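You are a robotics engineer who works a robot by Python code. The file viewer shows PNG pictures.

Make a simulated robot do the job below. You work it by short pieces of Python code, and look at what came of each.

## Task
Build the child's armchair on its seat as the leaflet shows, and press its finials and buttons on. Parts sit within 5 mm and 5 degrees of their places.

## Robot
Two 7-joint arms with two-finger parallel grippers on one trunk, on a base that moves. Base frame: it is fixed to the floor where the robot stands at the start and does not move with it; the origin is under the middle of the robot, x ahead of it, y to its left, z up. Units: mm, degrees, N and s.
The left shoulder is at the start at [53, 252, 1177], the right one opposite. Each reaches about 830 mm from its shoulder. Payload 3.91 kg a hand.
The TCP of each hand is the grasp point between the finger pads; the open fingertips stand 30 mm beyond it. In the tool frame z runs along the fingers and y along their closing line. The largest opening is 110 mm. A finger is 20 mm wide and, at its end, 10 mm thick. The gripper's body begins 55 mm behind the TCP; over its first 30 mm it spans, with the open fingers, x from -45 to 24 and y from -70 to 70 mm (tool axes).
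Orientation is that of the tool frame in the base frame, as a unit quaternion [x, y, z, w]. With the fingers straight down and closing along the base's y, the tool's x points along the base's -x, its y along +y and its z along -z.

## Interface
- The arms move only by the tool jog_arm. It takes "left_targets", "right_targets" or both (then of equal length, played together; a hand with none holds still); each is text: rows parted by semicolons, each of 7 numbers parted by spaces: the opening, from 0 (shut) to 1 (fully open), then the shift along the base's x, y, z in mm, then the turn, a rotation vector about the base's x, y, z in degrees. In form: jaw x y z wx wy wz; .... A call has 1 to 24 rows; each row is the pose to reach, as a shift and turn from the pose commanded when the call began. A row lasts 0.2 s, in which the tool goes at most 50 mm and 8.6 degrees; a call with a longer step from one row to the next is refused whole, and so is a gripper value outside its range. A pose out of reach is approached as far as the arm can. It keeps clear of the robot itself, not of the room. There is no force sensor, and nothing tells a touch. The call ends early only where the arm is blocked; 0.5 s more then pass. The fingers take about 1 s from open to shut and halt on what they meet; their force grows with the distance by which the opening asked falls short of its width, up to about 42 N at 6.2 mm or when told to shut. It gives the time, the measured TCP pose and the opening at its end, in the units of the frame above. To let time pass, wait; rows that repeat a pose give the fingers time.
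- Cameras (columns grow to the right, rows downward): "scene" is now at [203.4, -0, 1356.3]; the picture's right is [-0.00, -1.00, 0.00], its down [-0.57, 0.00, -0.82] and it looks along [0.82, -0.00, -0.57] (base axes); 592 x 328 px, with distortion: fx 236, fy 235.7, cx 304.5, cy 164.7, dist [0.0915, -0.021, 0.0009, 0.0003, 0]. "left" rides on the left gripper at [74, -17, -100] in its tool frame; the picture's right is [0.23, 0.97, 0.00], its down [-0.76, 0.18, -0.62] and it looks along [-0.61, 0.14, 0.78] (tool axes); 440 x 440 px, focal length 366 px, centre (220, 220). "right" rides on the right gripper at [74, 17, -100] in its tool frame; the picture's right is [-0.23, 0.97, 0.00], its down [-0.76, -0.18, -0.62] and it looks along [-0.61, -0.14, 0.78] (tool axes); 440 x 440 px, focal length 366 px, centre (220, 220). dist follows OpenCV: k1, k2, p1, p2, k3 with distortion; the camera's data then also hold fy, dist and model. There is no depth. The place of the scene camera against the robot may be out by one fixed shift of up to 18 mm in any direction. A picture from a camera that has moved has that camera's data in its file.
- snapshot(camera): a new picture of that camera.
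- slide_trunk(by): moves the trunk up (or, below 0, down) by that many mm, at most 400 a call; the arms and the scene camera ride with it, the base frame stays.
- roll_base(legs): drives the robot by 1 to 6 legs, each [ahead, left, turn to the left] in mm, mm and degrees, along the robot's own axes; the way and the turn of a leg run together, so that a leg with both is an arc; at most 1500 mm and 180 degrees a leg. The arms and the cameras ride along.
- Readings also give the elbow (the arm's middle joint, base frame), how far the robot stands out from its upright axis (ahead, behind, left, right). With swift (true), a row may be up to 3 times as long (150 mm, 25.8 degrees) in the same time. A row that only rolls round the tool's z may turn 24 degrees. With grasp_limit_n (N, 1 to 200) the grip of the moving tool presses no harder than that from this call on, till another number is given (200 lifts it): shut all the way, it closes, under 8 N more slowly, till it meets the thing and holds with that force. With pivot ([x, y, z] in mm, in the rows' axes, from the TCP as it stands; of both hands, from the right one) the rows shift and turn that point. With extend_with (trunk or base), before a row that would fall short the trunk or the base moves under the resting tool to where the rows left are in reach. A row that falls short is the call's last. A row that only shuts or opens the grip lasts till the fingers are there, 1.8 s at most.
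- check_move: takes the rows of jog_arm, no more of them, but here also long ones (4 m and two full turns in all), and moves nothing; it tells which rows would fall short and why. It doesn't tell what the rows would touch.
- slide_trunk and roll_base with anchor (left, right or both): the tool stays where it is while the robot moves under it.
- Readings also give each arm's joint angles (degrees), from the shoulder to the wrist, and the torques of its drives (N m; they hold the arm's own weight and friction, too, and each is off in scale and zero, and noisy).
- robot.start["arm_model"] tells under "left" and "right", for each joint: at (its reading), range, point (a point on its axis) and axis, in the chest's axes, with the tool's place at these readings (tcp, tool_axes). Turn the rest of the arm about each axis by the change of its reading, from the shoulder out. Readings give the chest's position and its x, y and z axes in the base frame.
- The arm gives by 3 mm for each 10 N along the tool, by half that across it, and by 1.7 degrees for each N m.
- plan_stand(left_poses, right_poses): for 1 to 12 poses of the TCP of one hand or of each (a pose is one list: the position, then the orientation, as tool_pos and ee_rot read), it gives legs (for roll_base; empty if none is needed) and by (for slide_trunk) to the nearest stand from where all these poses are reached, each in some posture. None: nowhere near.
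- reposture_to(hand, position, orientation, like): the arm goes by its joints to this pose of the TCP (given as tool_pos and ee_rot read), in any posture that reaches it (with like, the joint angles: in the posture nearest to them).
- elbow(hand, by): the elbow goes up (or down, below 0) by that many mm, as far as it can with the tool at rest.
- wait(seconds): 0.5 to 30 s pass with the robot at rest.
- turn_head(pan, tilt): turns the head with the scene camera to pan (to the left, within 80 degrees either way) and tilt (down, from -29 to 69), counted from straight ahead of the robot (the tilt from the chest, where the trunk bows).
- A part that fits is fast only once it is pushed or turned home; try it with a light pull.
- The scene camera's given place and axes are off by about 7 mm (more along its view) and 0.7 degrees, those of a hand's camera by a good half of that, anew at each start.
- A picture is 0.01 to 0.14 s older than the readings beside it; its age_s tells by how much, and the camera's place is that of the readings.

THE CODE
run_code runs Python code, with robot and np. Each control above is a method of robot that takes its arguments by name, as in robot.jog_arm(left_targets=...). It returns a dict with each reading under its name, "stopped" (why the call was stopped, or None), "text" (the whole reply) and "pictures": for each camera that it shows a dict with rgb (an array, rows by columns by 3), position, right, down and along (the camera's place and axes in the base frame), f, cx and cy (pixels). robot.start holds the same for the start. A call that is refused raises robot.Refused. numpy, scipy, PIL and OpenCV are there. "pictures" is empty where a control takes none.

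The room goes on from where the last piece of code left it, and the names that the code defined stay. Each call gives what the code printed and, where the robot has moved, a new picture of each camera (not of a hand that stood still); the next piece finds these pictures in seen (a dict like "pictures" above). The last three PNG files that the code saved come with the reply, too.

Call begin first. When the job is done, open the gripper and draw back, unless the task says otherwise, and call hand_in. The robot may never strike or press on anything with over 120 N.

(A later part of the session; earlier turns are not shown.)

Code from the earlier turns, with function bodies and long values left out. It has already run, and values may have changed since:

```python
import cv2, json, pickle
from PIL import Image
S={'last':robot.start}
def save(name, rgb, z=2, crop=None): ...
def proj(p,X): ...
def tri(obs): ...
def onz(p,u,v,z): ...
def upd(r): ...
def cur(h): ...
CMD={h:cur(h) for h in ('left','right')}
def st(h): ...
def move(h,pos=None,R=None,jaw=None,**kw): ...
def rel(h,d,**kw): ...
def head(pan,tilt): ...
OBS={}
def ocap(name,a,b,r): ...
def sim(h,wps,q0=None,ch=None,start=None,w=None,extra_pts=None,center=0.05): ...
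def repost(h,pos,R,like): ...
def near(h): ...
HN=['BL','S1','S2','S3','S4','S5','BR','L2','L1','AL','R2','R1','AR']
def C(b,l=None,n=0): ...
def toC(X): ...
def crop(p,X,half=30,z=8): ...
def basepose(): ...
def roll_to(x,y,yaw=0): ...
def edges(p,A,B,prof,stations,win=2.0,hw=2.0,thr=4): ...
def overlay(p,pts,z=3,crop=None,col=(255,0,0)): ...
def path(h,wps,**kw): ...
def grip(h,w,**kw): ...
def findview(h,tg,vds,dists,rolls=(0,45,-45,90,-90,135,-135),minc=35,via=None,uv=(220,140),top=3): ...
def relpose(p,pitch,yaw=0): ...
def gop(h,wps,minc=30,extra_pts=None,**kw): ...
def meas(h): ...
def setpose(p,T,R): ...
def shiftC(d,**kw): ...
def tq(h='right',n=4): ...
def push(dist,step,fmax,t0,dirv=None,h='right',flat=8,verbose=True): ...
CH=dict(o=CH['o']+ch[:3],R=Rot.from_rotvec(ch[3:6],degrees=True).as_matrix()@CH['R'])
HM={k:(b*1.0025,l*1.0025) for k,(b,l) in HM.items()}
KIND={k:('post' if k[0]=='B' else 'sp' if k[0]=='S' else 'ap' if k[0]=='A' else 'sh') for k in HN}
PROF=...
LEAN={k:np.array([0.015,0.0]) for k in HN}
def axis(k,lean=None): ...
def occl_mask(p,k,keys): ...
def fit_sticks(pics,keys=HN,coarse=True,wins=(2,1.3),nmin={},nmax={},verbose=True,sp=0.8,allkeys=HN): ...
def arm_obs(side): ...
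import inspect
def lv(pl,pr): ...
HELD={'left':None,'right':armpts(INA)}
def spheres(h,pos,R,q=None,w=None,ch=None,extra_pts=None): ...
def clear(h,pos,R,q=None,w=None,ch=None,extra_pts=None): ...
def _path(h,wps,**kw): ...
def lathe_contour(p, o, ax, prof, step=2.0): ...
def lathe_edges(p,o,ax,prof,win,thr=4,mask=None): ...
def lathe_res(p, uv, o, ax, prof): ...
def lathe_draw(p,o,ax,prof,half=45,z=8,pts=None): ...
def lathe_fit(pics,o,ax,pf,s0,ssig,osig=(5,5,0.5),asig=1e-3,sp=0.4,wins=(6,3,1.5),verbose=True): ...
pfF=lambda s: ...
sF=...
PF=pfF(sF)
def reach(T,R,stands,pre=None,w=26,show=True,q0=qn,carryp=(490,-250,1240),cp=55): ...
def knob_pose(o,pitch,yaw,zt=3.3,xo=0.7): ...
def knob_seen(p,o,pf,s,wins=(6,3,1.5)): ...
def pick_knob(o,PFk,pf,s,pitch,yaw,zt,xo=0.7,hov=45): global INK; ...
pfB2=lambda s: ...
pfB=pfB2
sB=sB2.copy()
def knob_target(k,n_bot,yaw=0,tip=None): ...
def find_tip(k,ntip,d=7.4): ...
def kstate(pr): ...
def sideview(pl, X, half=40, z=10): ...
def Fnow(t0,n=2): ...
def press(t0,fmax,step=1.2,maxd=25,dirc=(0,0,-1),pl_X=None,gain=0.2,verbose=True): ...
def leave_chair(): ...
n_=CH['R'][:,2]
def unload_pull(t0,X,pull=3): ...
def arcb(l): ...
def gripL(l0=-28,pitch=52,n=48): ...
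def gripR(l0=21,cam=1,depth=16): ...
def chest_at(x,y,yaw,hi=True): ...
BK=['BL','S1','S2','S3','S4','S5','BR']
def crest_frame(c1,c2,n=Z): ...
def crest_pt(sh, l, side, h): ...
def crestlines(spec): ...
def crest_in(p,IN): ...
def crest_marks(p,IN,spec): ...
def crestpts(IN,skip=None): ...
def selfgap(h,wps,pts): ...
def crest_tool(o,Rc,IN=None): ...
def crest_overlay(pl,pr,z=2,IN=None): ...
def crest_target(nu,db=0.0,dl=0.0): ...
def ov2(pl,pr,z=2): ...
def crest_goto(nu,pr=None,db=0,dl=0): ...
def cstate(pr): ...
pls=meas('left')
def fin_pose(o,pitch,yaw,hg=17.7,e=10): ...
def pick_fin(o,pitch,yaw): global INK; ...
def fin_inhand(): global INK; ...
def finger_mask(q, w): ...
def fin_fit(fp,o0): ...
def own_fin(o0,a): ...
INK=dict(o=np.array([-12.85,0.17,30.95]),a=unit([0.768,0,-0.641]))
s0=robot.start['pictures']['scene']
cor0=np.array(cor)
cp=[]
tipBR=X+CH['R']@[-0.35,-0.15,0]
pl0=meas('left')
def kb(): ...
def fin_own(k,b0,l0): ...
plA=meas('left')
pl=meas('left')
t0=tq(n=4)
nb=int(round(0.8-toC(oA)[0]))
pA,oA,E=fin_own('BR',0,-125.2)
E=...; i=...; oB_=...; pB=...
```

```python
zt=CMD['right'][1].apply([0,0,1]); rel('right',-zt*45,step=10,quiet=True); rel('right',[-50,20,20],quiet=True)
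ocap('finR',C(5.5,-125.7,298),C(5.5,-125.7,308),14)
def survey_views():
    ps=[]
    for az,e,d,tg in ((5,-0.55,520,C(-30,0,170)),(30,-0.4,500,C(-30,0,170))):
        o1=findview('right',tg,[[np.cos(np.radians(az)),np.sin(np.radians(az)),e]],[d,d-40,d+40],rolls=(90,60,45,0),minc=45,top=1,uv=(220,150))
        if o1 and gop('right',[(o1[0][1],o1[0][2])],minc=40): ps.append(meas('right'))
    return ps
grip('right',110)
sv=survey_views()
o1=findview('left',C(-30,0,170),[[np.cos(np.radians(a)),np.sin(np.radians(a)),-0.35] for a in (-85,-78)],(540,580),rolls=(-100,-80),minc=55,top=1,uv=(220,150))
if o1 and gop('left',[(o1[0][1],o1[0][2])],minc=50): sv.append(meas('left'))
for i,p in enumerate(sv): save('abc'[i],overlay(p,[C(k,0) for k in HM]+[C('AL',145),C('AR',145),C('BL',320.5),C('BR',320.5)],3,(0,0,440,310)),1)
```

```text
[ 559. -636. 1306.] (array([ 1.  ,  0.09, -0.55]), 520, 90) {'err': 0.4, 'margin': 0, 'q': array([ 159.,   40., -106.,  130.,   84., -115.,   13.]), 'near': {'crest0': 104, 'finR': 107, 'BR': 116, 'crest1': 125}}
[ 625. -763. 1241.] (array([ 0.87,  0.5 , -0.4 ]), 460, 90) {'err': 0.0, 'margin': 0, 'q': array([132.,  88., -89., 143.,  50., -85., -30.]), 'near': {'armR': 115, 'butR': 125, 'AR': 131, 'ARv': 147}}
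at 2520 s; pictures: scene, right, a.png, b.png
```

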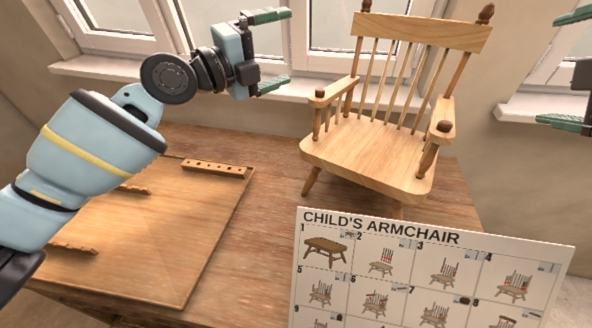

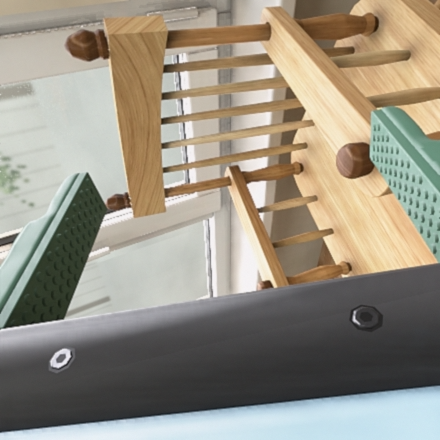

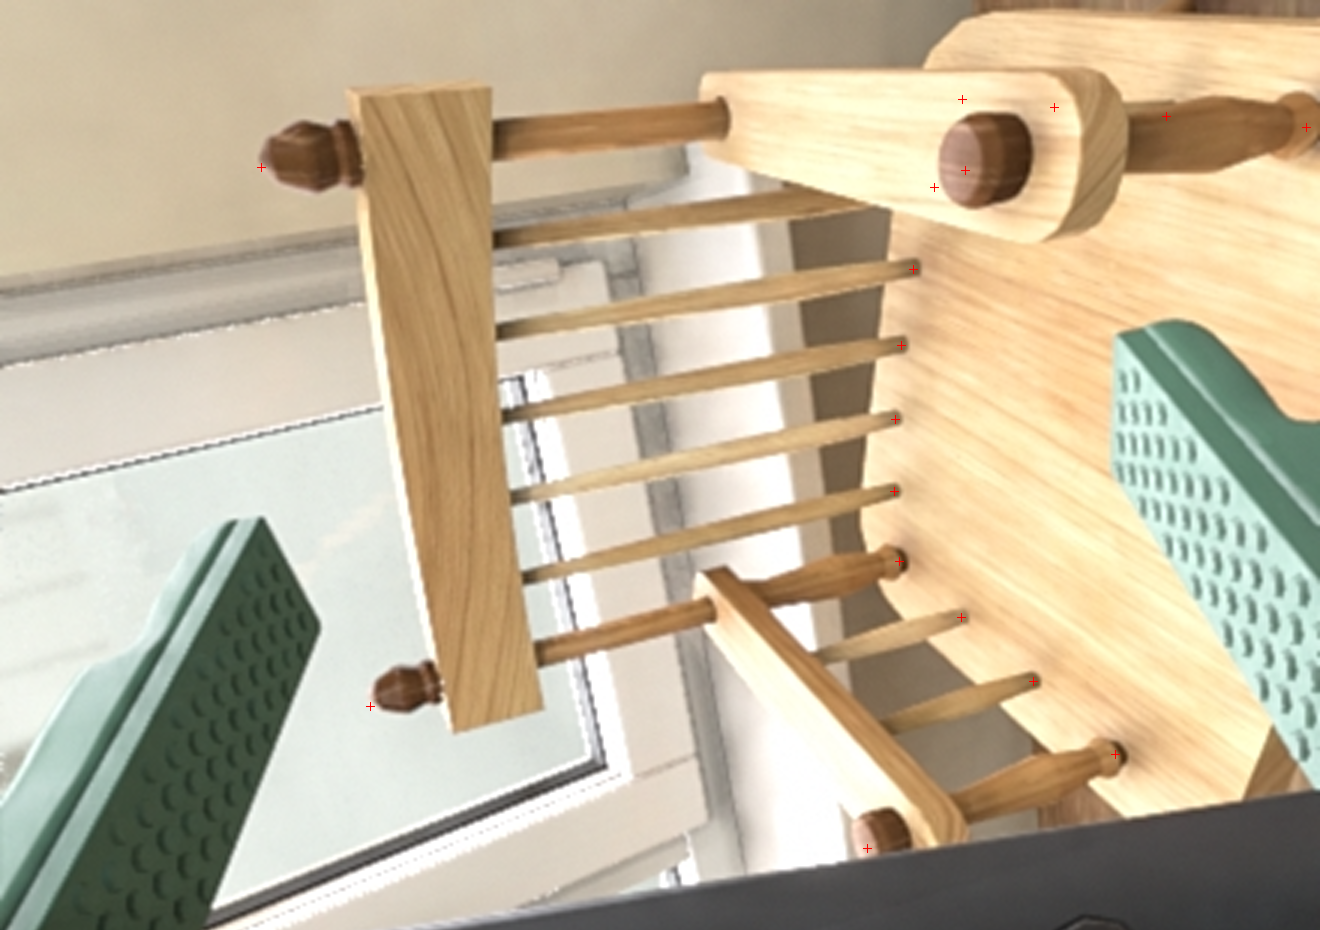

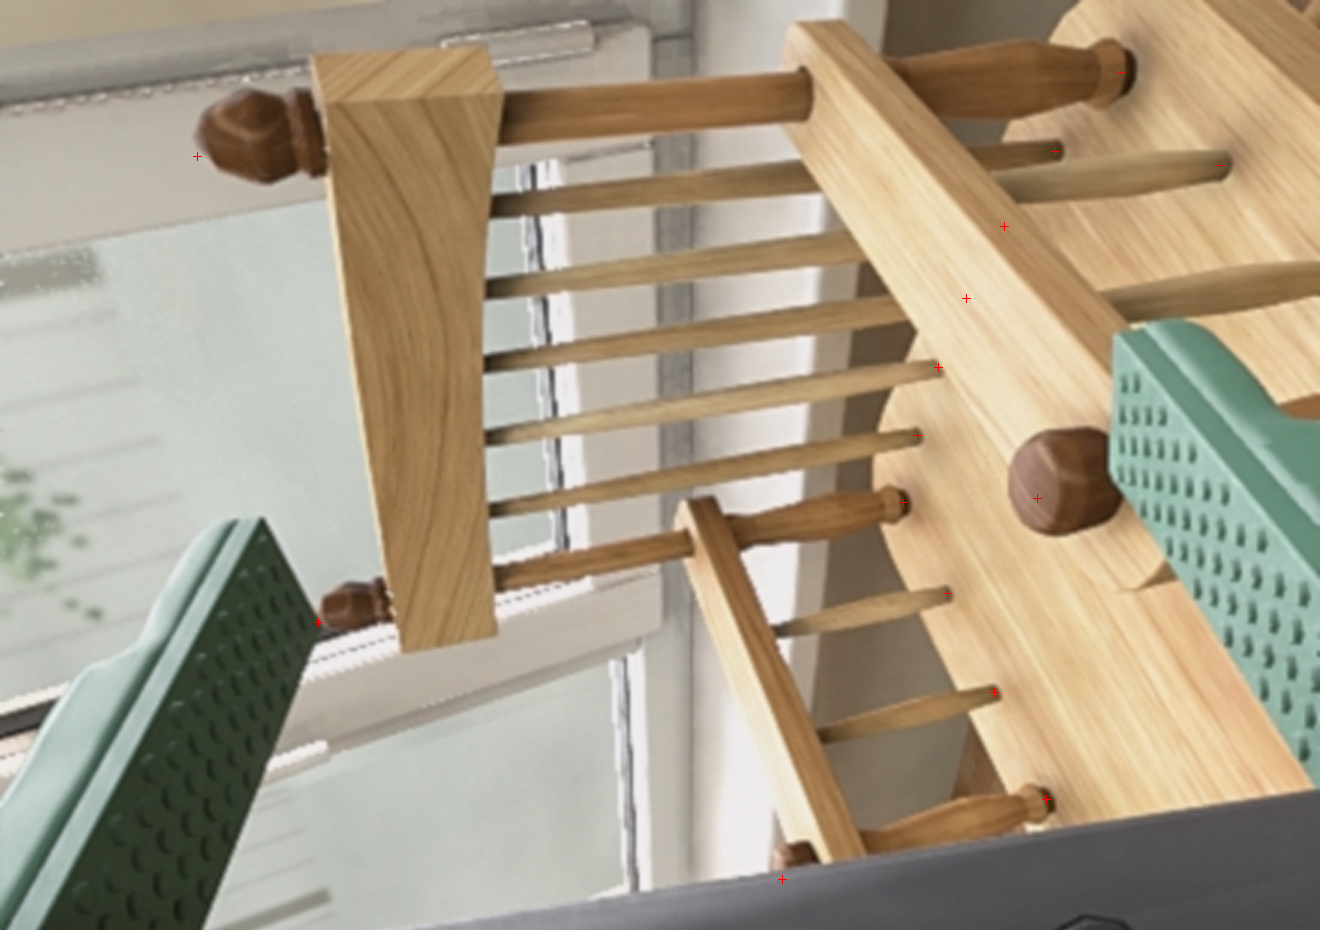

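```python
st('right'); plx=meas('left')
def fit_knob(pics,k,b0,l0,wins=(5,3,2,1.5),show=None):
    fin=k[0]=='B'; pf,s=(pfF,sF) if fin else (pfB,sB); o0=C(b0,l0,286.2 if fin else 128)
    use=[p for p in pics if np.all((proj(p,o0+n_*15)>12)&(proj(p,o0+n_*15)<428)) and p['mask'][tuple(np.round(proj(p,o0+n_*15)[::-1]).astype(int))]>0]
    o,_,_,cs,E=lathe_fit(use,o0,n_,pf,s,np.full(len(s),0.02),osig=(5,5,0.5),sp=0.5,wins=wins,verbose=False)
    print(k,len(use),'offset',np.round(toC(o)-[*HM[k],0],1))
    return [lathe_draw(c,o,n_,pf(s),25,7,e) for c,e in zip(cs,E)]
rows=[]
for k,b0,l0,pics in (('BL',6,125,sv+cp[1:]),('BR',5.5,-126,sv+[plx]),('AL',-177,140,sv+cp),('AR',-177,-140,sv+[plx])):
    ims=fit_knob(pics,k,b0,l0); rows.append(np.hstack(ims+[np.zeros_like(ims[0])]*(4-len(ims))))
save('a',np.vstack(rows),1)
```

```text
right pos [ 626.  -763.2 1239.8] cmd [ 624.86 -763.38 1240.61] angerr [0.22 0.1  0.15] w 109.9 q [152.1, 87.7, -109.3, 143.0, 50.8, -83.7, -29.3]
BL 3 offset [  5.8   0.6 286. ]
BR 3 offset [  5.8  -0.6 285.6]
AL 2 offset [  4.6   0.3 127.6]
AR 3 offset [  3.   -1.2 128.3]
at 2520 s; pictures: scene, a.png
```

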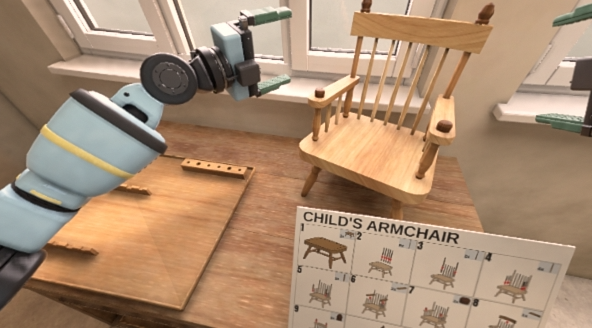

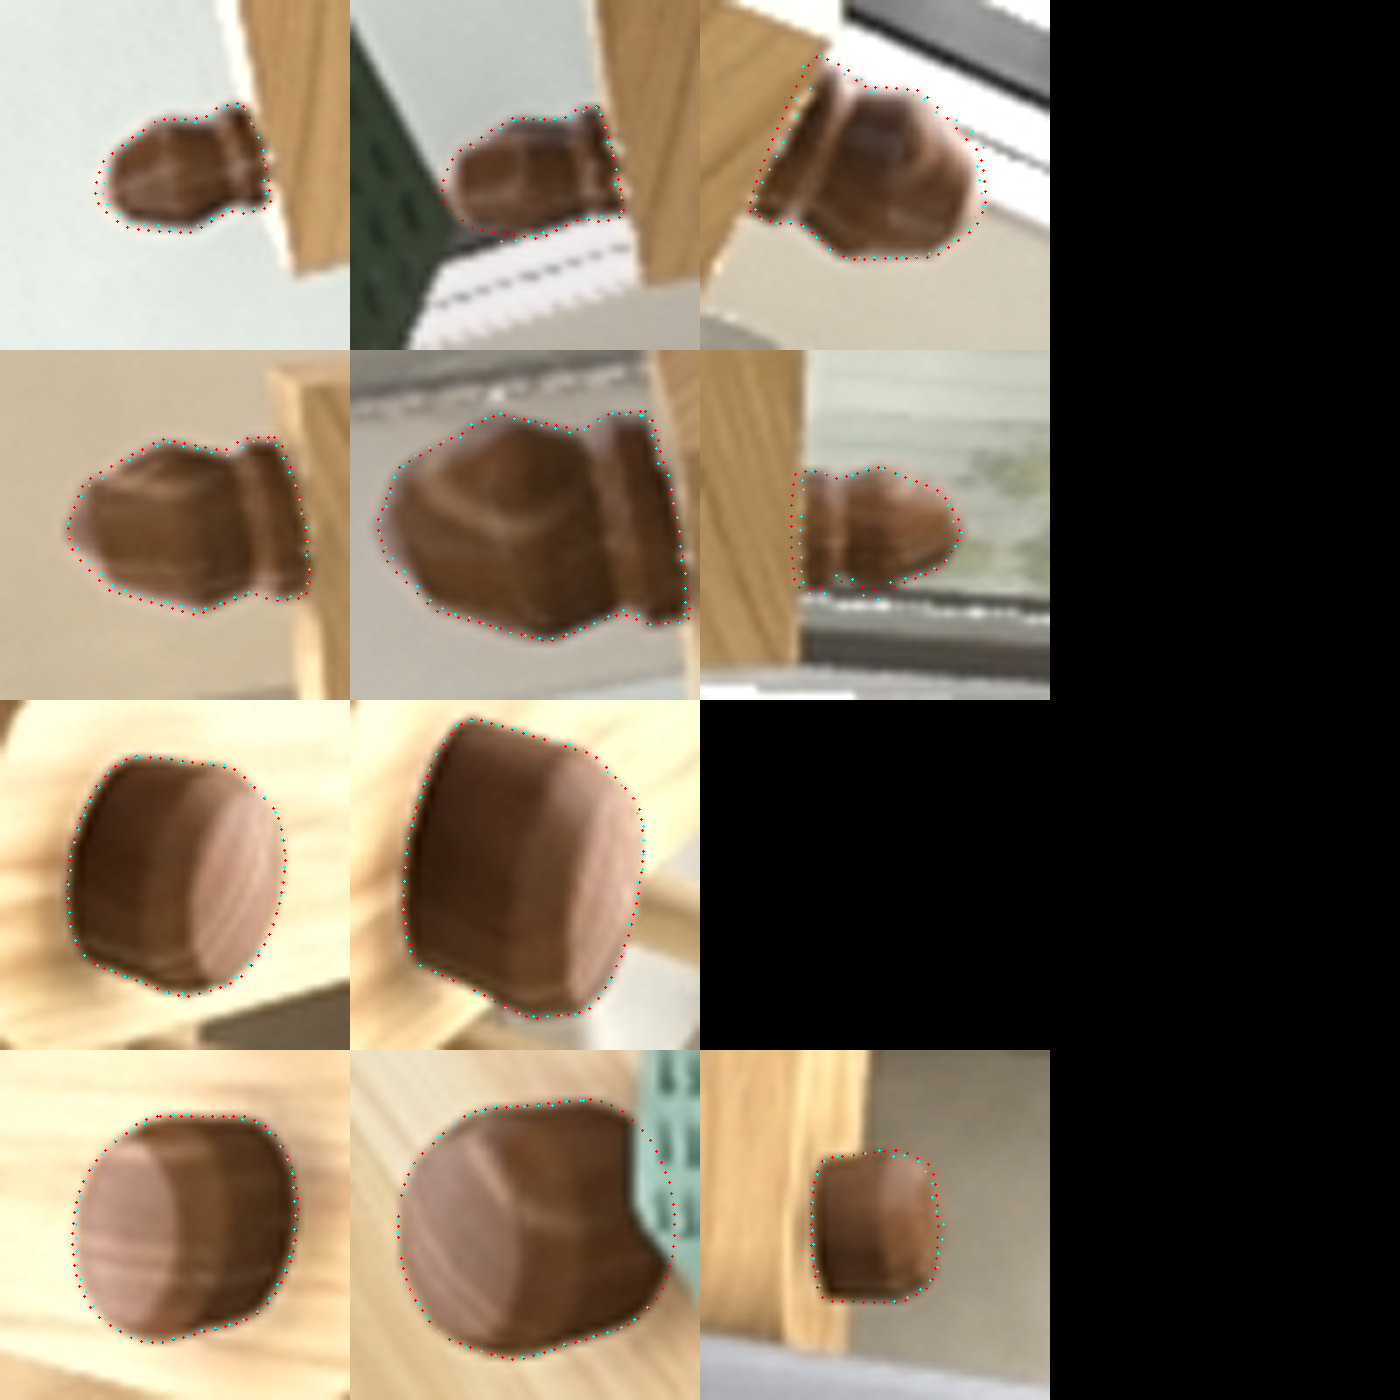

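```python
cp2=[]
for tg,azs,es,ds in ((C(-60,0,90),(-45,-55),(-0.6,-0.5),(520,560)),(C(-60,20,110),(-80,-72),(-0.35,-0.25),(500,540,580))):
    o1=findview('left',tg,[[np.cos(np.radians(a)),np.sin(np.radians(a)),e] for a in azs for e in es],ds,rolls=(-100,-80,-60),minc=60,top=1,uv=(220,150))
    if o1 and gop('left',[(o1[0][1],o1[0][2])],minc=55): cp2.append(meas('left'))
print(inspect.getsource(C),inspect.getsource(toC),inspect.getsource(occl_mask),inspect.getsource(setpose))
save('a',np.hstack([overlay(p,[C(k,0) for k in HM],2,(0,0,440,310)) for p in cp2]),1)
```

```text
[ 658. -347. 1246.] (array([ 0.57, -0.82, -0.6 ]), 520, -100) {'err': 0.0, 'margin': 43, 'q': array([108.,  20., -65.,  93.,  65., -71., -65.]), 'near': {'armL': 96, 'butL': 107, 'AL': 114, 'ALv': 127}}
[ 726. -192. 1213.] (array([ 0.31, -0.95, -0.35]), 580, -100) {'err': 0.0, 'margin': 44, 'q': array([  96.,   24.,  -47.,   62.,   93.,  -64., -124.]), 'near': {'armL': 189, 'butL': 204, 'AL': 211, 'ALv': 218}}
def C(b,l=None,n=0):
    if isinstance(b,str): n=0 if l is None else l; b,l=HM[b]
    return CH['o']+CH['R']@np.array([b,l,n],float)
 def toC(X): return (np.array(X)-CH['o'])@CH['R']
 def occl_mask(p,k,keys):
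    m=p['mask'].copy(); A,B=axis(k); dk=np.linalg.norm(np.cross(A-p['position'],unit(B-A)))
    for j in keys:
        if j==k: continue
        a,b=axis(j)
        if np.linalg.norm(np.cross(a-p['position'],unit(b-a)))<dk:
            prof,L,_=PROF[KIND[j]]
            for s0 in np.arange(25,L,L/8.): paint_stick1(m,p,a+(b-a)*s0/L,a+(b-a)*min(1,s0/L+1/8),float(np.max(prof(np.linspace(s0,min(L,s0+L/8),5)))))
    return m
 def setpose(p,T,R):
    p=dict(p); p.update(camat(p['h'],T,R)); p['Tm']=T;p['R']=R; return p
at 2525 s; pictures: scene, left, a.png
```

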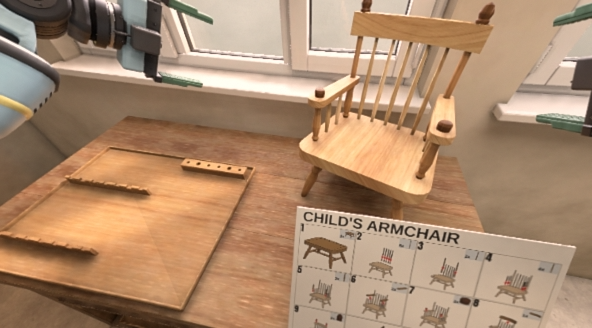

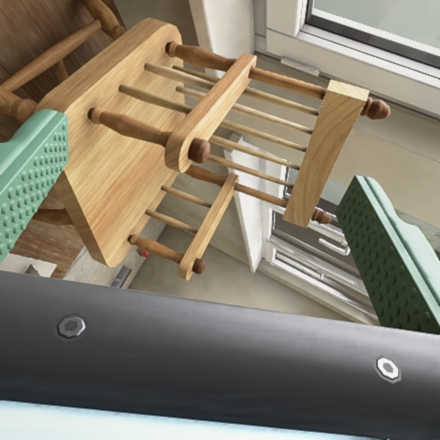

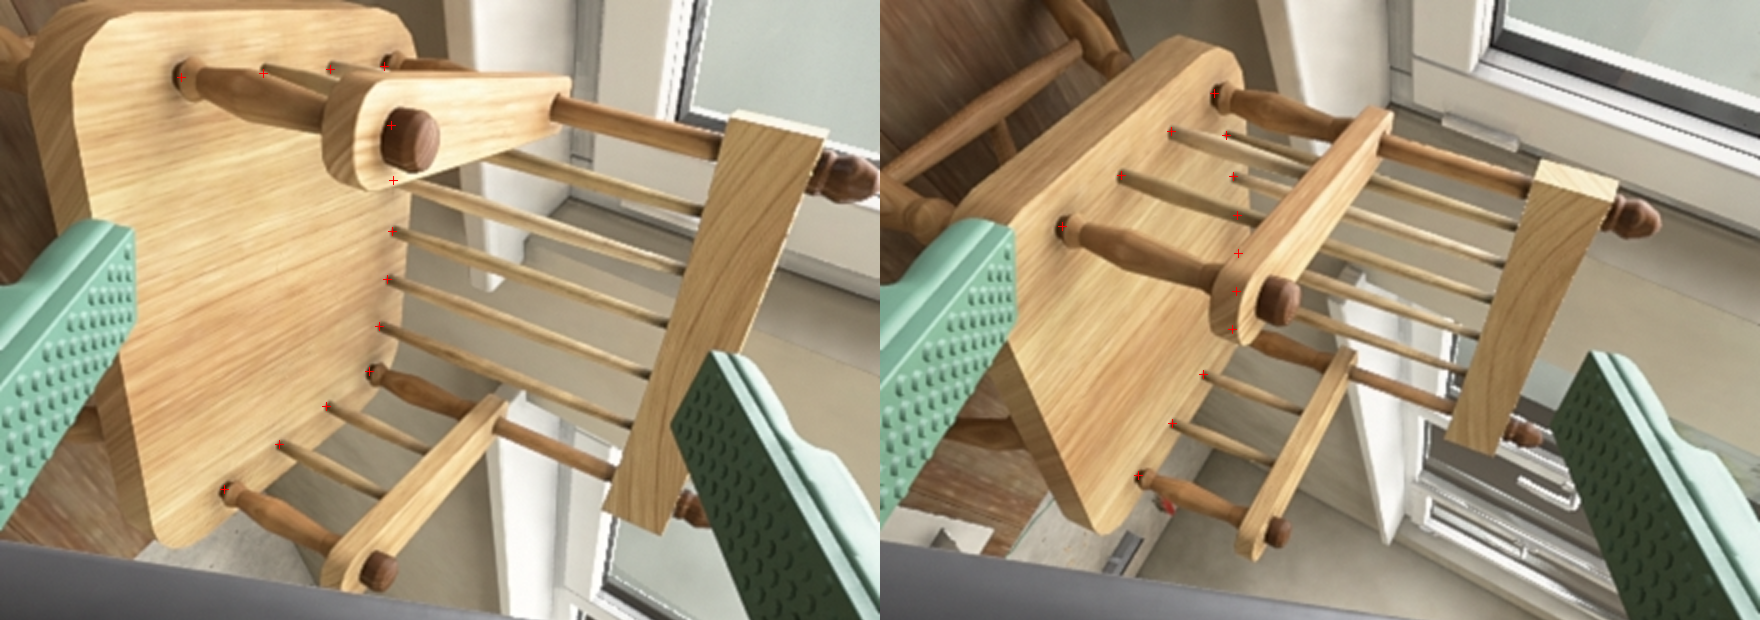

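```python
def mask_boxes(p):
    m=(p['mask']>0).astype(np.uint8)
    for k,o in OBS.items():
        if k.startswith('arm') or k.startswith('crest'):
            _,c,ax,hf=o; P=np.array([c+((hf+[4,2,1.5])*[i,j,l])@ax for i in (-1,1) for j in (-1,1) for l in (-1,1)]); cv2.fillConvexPoly(m,cv2.convexHull(np.round(proj(p,P)).astype(np.int32)),0)
    for k in ('AL','AR'):
        P=np.array([C(HM[k][0]+3+i*14,HM[k][1]+j*14,n) for i in (-1,1) for j in (-1,1) for n in (128,147)]); cv2.fillConvexPoly(m,cv2.convexHull(np.round(proj(p,P)).astype(np.int32)),0)
    return dict(p,mask=m.astype(np.float32))
def fit_frame(pics,verbose=True):
    for k,v in dict(BL=5.8/316,BR=5.8/316,AL=3.5/150,AR=3/150).items(): LEAN[k]=np.array([v,0.])
    for k in BK[1:6]+['L1','L2','R1','R2']: LEAN[k]=np.array([0.016,0.])
    ps=[mask_boxes(p) for p in pics]
    out=fit_sticks(ps,keys=HN,coarse=False,wins=(2.5,1.8,1.3),nmax={k:(230 if k in BK else 104) for k in HN},verbose=verbose,sp=1.5)
    print('camera shifts in chair axes',[np.round((o['Tm']-p['Tm'])@CH['R'],1).tolist() for o,p in zip(out,pics)]); return out
pp=fit_frame(sv+cp2)
pp=[dict(p,mask=q['mask']) for p,q in zip(pp,sv+cp2)]
for k,b0,l0 in (('BL',6,125),('BR',5.5,-126),('AL',-177,140),('AR',-177,-140)): _=fit_knob(pp,k,b0,l0)
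```

```text
BL top off [6.03 0.26] deg [1.1  0.05] sd [0.24 0.2 ] [17 14  4 15]
S1 top off [3.76 0.17] deg [0.81 0.04] sd [0.17 0.15] [27 24  4 13]
S2 top off [ 3.98 -0.35] deg [ 0.86 -0.08] sd [0.2  0.15] [18 23 18  1]
S3 top off [4.97 0.09] deg [1.07 0.02] sd [0.17 0.13] [17 21 26 13]
S4 top off [4.32 0.01] deg [0.93 0.  ] sd [0.19 0.13] [16 16 20 12]
S5 top off [ 5.07 -0.25] deg [ 1.09 -0.05] sd [0.21 0.16] [ 6  9 17 10]
BR top off [ 6.23 -0.44] deg [ 1.13 -0.08] sd [0.24 0.2 ] [ 7 11 19 15]
L2 top off [3.5  1.42] deg [1.49 0.61] sd [0.26 0.27] [15 17  0 12]
L1 top off [3.39 0.98] deg [1.44 0.42] sd [0.61 0.77] [13 14  0  1]
AL top off [2.29 1.49] deg [0.85 0.55] sd [0.64 0.48] [3 0 6 5]
R2 top off [ 3.14 -0.61] deg [ 1.34 -0.26] sd [0.27 0.27] [ 0 11 12 17]
R1 top off [ 3.   -0.42] deg [ 1.28 -0.18] sd [0.29 0.37] [ 0  7 16 16]
AR top off [ 3.77 -0.91] deg [ 1.4  -0.34] sd [0.38 0.42] [ 6  0  9 10]
cam shifts [[0.5, 0.7, -0.1], [0.6, -0.4, 0.0], [-0.5, -0.0, 0.1], [0.5, 0.7, -0.0]] mad 0.09
camera shifts in chair axes [[0.2, 0.8, -0.0], [0.7, -0.1, 0.1], [-0.5, -0.2, 0.0], [0.2, 0.9, 0.0]]
BL 4 offset [  5.6   0.2 286.4]
BR 3 offset [  6.9  -0.  285.7]
AL 2 offset [  4.5  -0.6 128. ]
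AR 4 offset [  3.5  -1.  128.4]
at 2525 s; pictures: none, as the robot has not moved
```

```python
def lean_b(p,k,nlo,nhi,b0=4.5):
    prof,L,_=PROF[KIND[k]]; le=np.array([b0/314.5,0])
    for win in (2.5,1.5):
        A,B=axis(k,le); e,m=edges(p,A,B,prof,np.arange(nlo,nhi,4.)+25,win); mc=m@CH['R']
        ok=np.abs(e[:,2]-prof(e[:,0]))<0.8; c=np.median(e[ok,1]/(e[ok,0]-12.5)); le[0]+=c/mc[0]
    return round(le[0]*314.5,1),int(ok.sum()),round(mc[0],2)
for nm,p in (('after crest',pls),('first touch, last finial',pl0),('cp',cp[1]),('now',cp2[1]),('now2',cp2[0])):
    out=[]
    for k in ('BL','S1','S2','S3','S4','S5','BR'):
        try: out.append((k,)+lean_b(p,k,150,228))
        except Exception as e: out.append((k,None))
    print(nm,[(o[0],None if o[1] is None else float(o[1])) for o in out])
save('a',overlay(pls,[C(b,HM[k][1],302) for k in ('BL','BR') for b in (0,4,8)],5,(130,40,330,240)),1)
```

```text
after crest [('BL', 5.7), ('S1', 3.9), ('S2', 5.4), ('S3', 6.6), ('S4', 4.9), ('S5', 5.8), ('BR', 5.0)]
numpy/_core/fromnumeric.py:3860: RuntimeWarning: Mean of empty slice.
  return _methods._mean(a, axis=axis, dtype=dtype,
numpy/_core/_methods.py:144: RuntimeWarning: invalid value encountered in scalar divide
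  ret = ret.dtype.type(ret / rcount)
first touch, last finial [('BL', None), ('S1', None), ('S2', 9.2), ('S3', 7.3), ('S4', 7.3), ('S5', 5.9), ('BR', 7.3)]
cp [('BL', 5.8), ('S1', 8.8), ('S2', 8.4), ('S3', 9.0), ('S4', 8.4), ('S5', 9.3), ('BR', 8.3)]
now [('BL', 4.4), ('S1', 2.5), ('S2', 4.2), ('S3', 4.6), ('S4', 3.3), ('S5', 3.8), ('BR', 4.4)]
now2 [('BL', 4.7), ('S1', 4.3), ('S2', 5.0), ('S3', 7.9), ('S4', 6.7), ('S5', 7.7), ('BR', 6.8)]
at 2525 s; pictures: a.png
```

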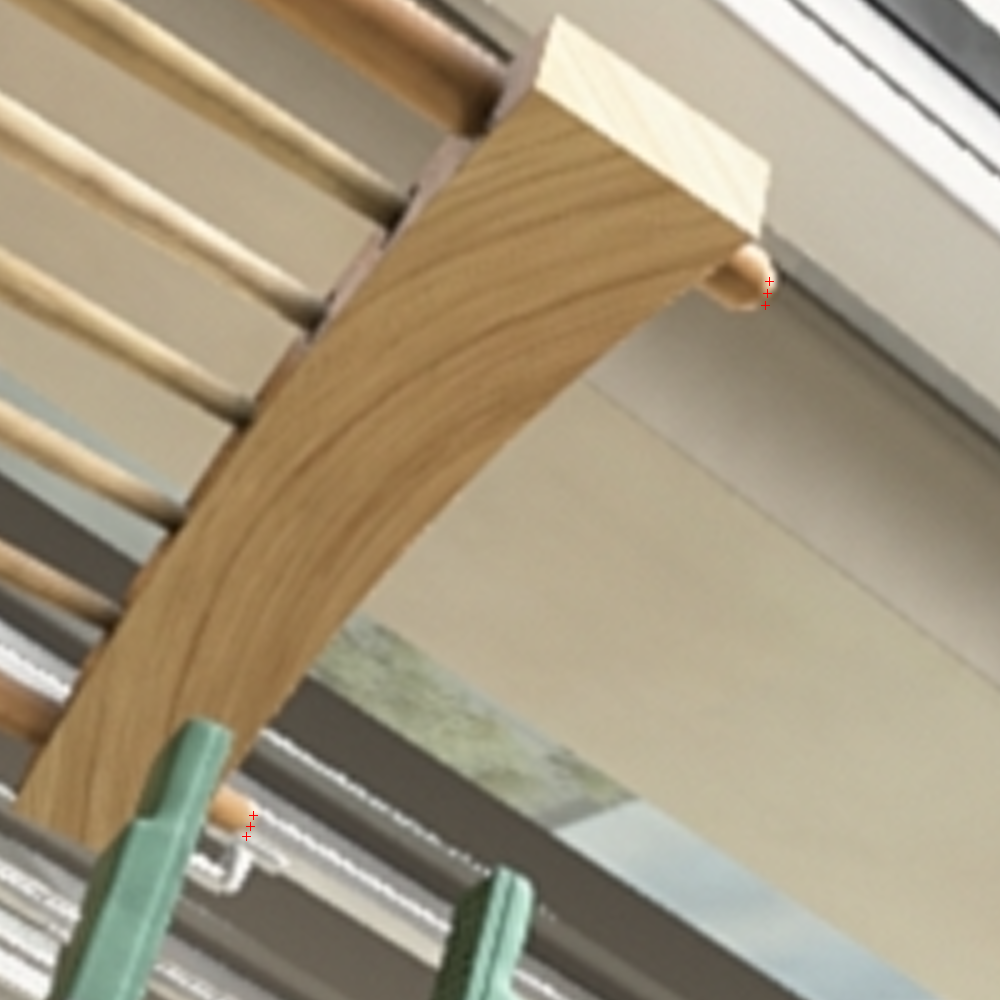

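```python
print(gop('right',[(CMD['right'][0]+[-30,10,40],CMD['right'][1])],minc=40))
lp=[]
for tg,azs,es,ds in ((np.array([540,-470,900.]),(-100,-85,-70),(-1.0,-1.4),(520,560)),(np.array([500,-470,900.]),(-55,-45),(-0.9,-1.3),(480,520))):
    o1=findview('left',tg,[[np.cos(np.radians(a)),np.sin(np.radians(a)),e] for a in azs for e in es],ds,rolls=(-120,-100,-80,-60),minc=70,top=1,uv=(220,150))
    if o1 and gop('left',[(o1[0][1],o1[0][2])],minc=65): lp.append(meas('left'))
for i,p in enumerate(lp): save('ab'[i],overlay(p,list(cor0),3,(0,0,440,310)),1)
```

```text
REFUSED {'err': 3.8, 'margin': 0, 'q': array([143.,  84., -88., 144.,  60., -93., -29.]), 'near': {'armR': 135, 'butR': 144, 'AR': 150, 'ARv': 168}}
False
[ 493. -169. 1215.] (array([ 0.09, -1.  , -1.  ]), 560, -100) {'err': 0.0, 'margin': 32, 'q': array([  95.,   54.,  -48.,  111.,  100.,  -83., -115.]), 'near': {'armL': 245, 'butL': 259, 'seat': 264, 'AL': 265}}
[ 354. -290. 1224.] (array([ 0.57, -0.82, -1.3 ]), 520, -120) {'err': 0.0, 'margin': 4, 'q': array([129.,  44., -68., 140., 104., -95., -26.]), 'near': {'leaf': 245, 'armL': 358, 'seat': 372, 'butL': 374}}
at 2529 s; pictures: scene, left, a.png, b.png
```

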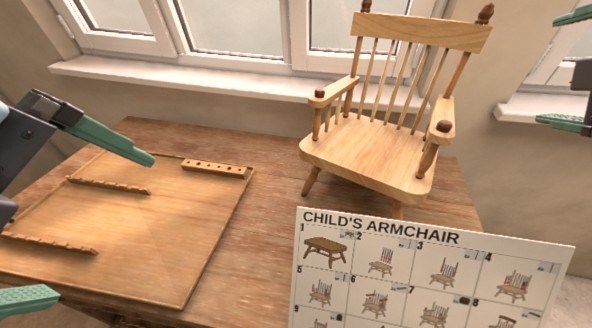

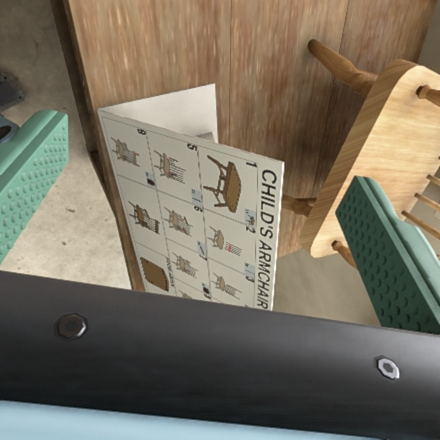

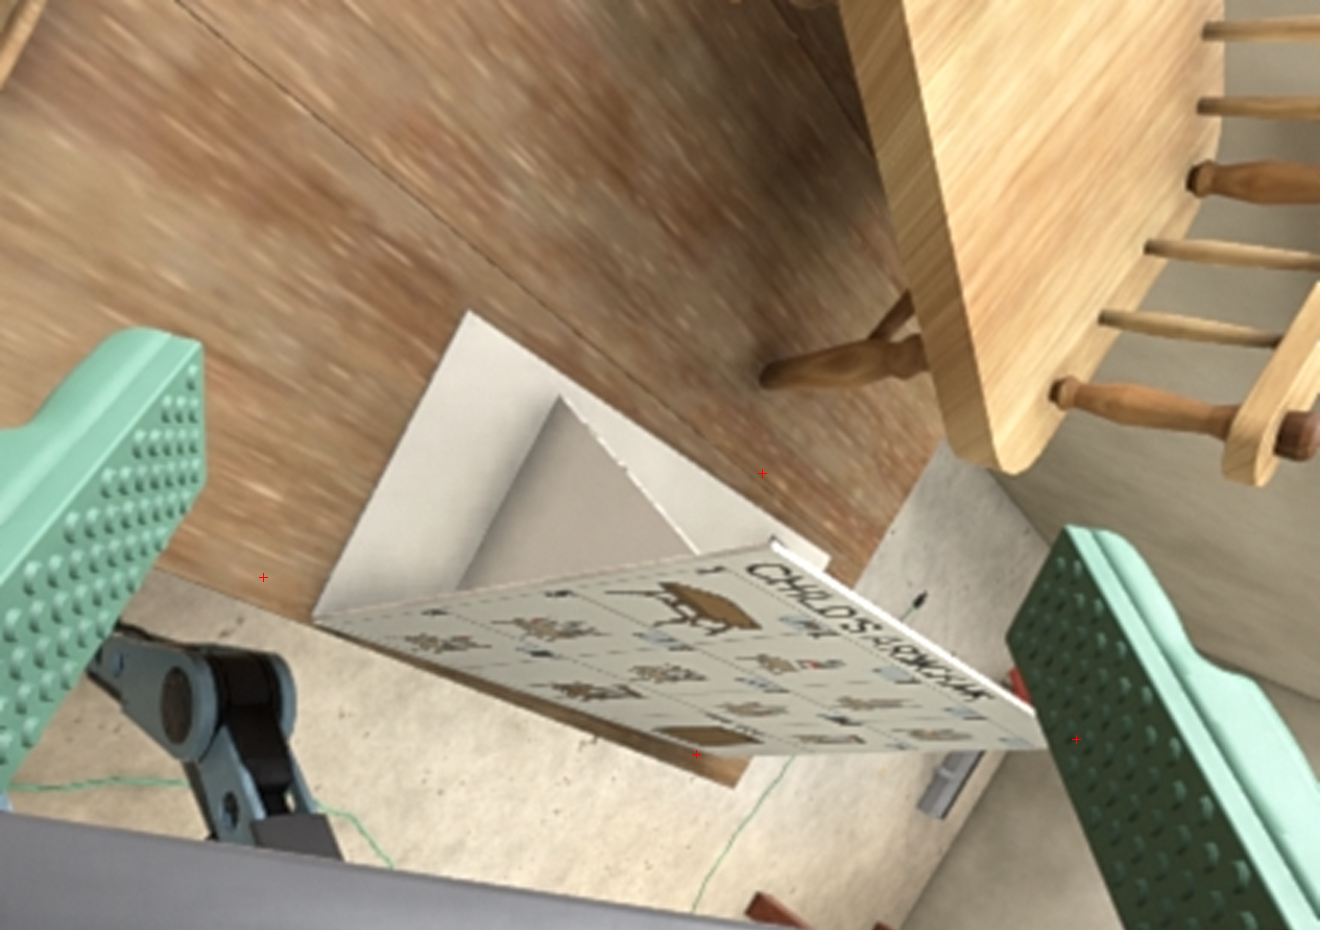

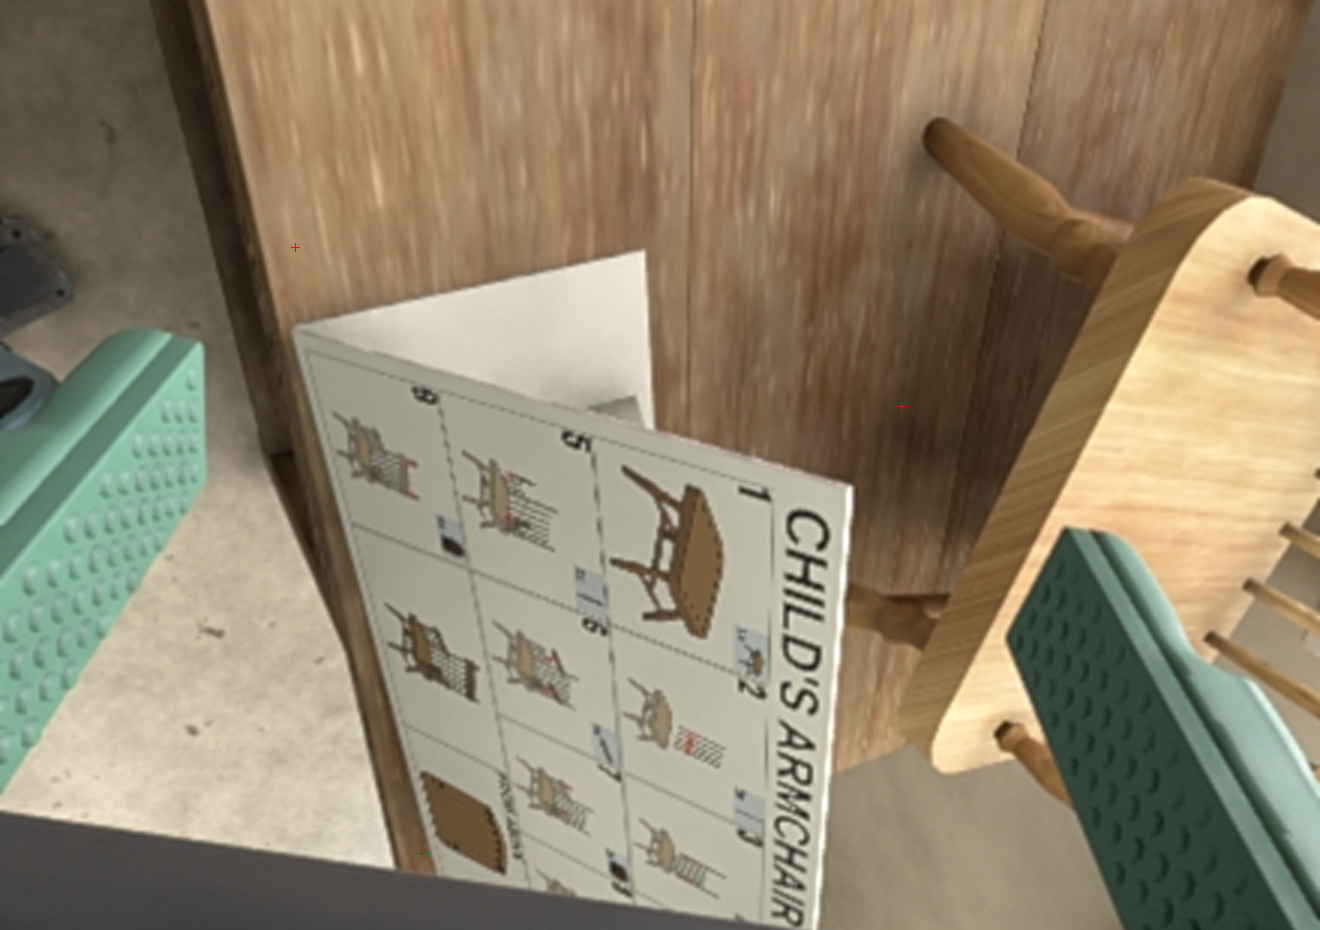

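```python
import inspect
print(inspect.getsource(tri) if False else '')
def P3(u,v): return (u/3-0.33, v/3-0.33)
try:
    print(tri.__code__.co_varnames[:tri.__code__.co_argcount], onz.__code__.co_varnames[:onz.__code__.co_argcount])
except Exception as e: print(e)
def ray_(p,u,v):
    d=np.array(p['along'])+np.array(p['right'])*(u-p['cx'])/p['f']+np.array(p['down'])*(v-p['cy'])/p['f']
    return np.array(p['position']),d/np.linalg.norm(d)
def tri_(obs):
    A=np.zeros((3,3));b=np.zeros(3)
    rs=[ray_(*o) for o in obs]
    for o,d in rs:
        M=np.eye(3)-np.outer(d,d);A+=M;b+=M@o
    x=np.linalg.solve(A,b)
    return x,[np.linalg.norm(np.cross(x-o,d)) for o,d in rs]
for n,a,b in [('BL',(314,620),(294,329)),('TL',(773,541),(853,486)),('RL',(469,310),(645,250))]:
    x,r=tri_([(lp[0],*P3(*a)),(lp[1],*P3(*b))])
    print(n,x.round(1),np.round(r,1), 'onz', np.round(onz(lp[0],*P3(*a),760),1), np.round(onz(lp[1],*P3(*b),760),1))
print(cor0)
print(lp[0]['position'],lp[1]['position'])
print('RR',np.round(onz(lp[0],*P3(829,556),760),1))
print('orig RL', np.round(onz(s0,*P3(1385,804),760),1))
```

```text
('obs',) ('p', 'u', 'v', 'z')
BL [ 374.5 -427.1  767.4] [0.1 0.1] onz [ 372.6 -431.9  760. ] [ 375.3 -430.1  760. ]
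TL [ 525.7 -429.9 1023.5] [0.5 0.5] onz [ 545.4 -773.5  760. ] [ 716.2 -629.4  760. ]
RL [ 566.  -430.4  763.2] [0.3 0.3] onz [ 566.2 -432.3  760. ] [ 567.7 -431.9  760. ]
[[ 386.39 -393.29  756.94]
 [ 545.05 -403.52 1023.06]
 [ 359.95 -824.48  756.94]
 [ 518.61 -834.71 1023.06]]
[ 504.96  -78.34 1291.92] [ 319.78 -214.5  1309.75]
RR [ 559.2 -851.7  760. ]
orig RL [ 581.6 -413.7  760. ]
at 2529 s; pictures: none, as the robot has not moved
```

```python
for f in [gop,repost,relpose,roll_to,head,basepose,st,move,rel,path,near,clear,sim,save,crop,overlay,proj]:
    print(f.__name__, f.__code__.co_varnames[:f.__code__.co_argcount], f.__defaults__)
print(st())
print({k:(v if k not in('pictures','arm_model','text') else '...') for k,v in robot.start.items()})
print(list(OBS.keys()) if isinstance(OBS,dict) else len(OBS))
r=robot.snapshot(camera='scene')
from PIL import Image
Image.fromarray(r['pictures']['scene']['rgb']).resize((1776,984),Image.LANCZOS).save('now.png')
Image.fromarray(s0['rgb']).resize((1776,984),Image.LANCZOS).save('s0.png')
```

```text
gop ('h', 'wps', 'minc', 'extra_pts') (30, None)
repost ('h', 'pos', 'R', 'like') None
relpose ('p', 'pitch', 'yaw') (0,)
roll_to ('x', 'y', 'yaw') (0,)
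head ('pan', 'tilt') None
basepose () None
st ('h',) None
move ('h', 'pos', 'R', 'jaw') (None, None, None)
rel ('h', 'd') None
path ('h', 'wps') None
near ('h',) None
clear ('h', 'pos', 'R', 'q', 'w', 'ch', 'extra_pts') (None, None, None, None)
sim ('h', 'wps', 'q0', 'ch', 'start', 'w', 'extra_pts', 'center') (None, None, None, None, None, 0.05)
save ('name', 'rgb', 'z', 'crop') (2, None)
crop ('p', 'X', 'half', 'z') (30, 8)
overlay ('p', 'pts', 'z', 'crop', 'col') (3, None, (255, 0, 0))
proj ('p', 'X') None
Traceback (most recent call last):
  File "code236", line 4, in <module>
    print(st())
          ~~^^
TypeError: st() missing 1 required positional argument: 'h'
at 2529 s; pictures: none, as the robot has not moved
```

```python
print(st('left'));print(st('right'))
print({k:(v if k not in('pictures','arm_model','text') else '...') for k,v in robot.start.items()})
print(list(OBS.keys()) if isinstance(OBS,dict) else len(OBS))
r=robot.snapshot(camera='scene')
from PIL import Image
Image.fromarray(r['pictures']['scene']['rgb']).resize((1776,984),Image.LANCZOS).save('now.png')
Image.fromarray(s0['rgb']).resize((1776,984),Image.LANCZOS).save('s0.png')
```

```text
left pos [ 355.2 -291.  1223.1] cmd [ 354.1  -290.34 1223.72] angerr [ 0.12 -0.27 -0.  ] w 109.7 q [120.9, 41.0, -59.9, 139.9, 101.5, -101.1, -24.2]
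None
right pos [ 625.7 -763.2 1239.8] cmd [ 624.86 -763.38 1240.61] angerr [0.26 0.14 0.07] w 109.9 q [152.1, 87.6, -109.3, 143.0, 50.8, -83.7, -29.3]
None
{'stopped': None, 'text': '...', 'time_s': 0.0, 'left_tool_pos': [426.8, 65.5, 1170.1], 'left_ee_rot': [0.001, 1.0, 0.0, 0.0], 'left_width': 109.9, 'left_joint angles': [122.9, 21.1, -70.5, 100.3, 104.5, -110.6, 83.6], 'left_joint torques': [16.23, -1.03, 8.38, -1.83, 0.05, 0.15, -0.11], 'left_elbow': [366.9, 344.9, 1244.3], 'right_tool_pos': [259.3, -149.8, 1232.4], 'right_ee_rot': [0.0, 1.0, 0.0, 0.0], 'right_width': 110.2, 'right_joint angles': [127.9, 32.4, -51.4, 127.9, -47.3, 115.2, -69.9], 'right_joint torques': [10.87, -1.06, 6.9, -2.9, 0.2, 0.01, 0.08], 'right_elbow': [331.0, -410.1, 1272.5], 'trunk travel left (down, up)': [-437.0, 78.0], 'robot x, y, heading': [-0.8, 2.6, -0.2], 'stands out': [476.0, 280.0, 413.0, 487.0], 'chest position': [35.1, 0.2, 1185.6], 'chest axes': [[0.9235, 0.0, -0.3835], [0.0, 1.0, 0.0], [0.3835, 0.0, 0.9235]], 'head pan, tilt': [0.0, 35.0], 'pictures': '...', 'arm_model': '...'}
['leaf', 'table', 'wall', 'sill', 'seat', 'lwall', 'S3', 'S4', 'S5', 'S2', 'S1', 'BL', 'BR', 'rackb', 'R2', 'R1', 'L2', 'L1', 'AR', 'AL', 'BLv', 'BRv', 'ALv', 'ARv', 'tray', 'armR', 'armL', 'butL', 'butR', 'crest0', 'crest1', 'crest2', 'crest3', 'crest4', 'crest5', 'finL', 'finR']
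at 2529 s; pictures: now.png, s0.png
```

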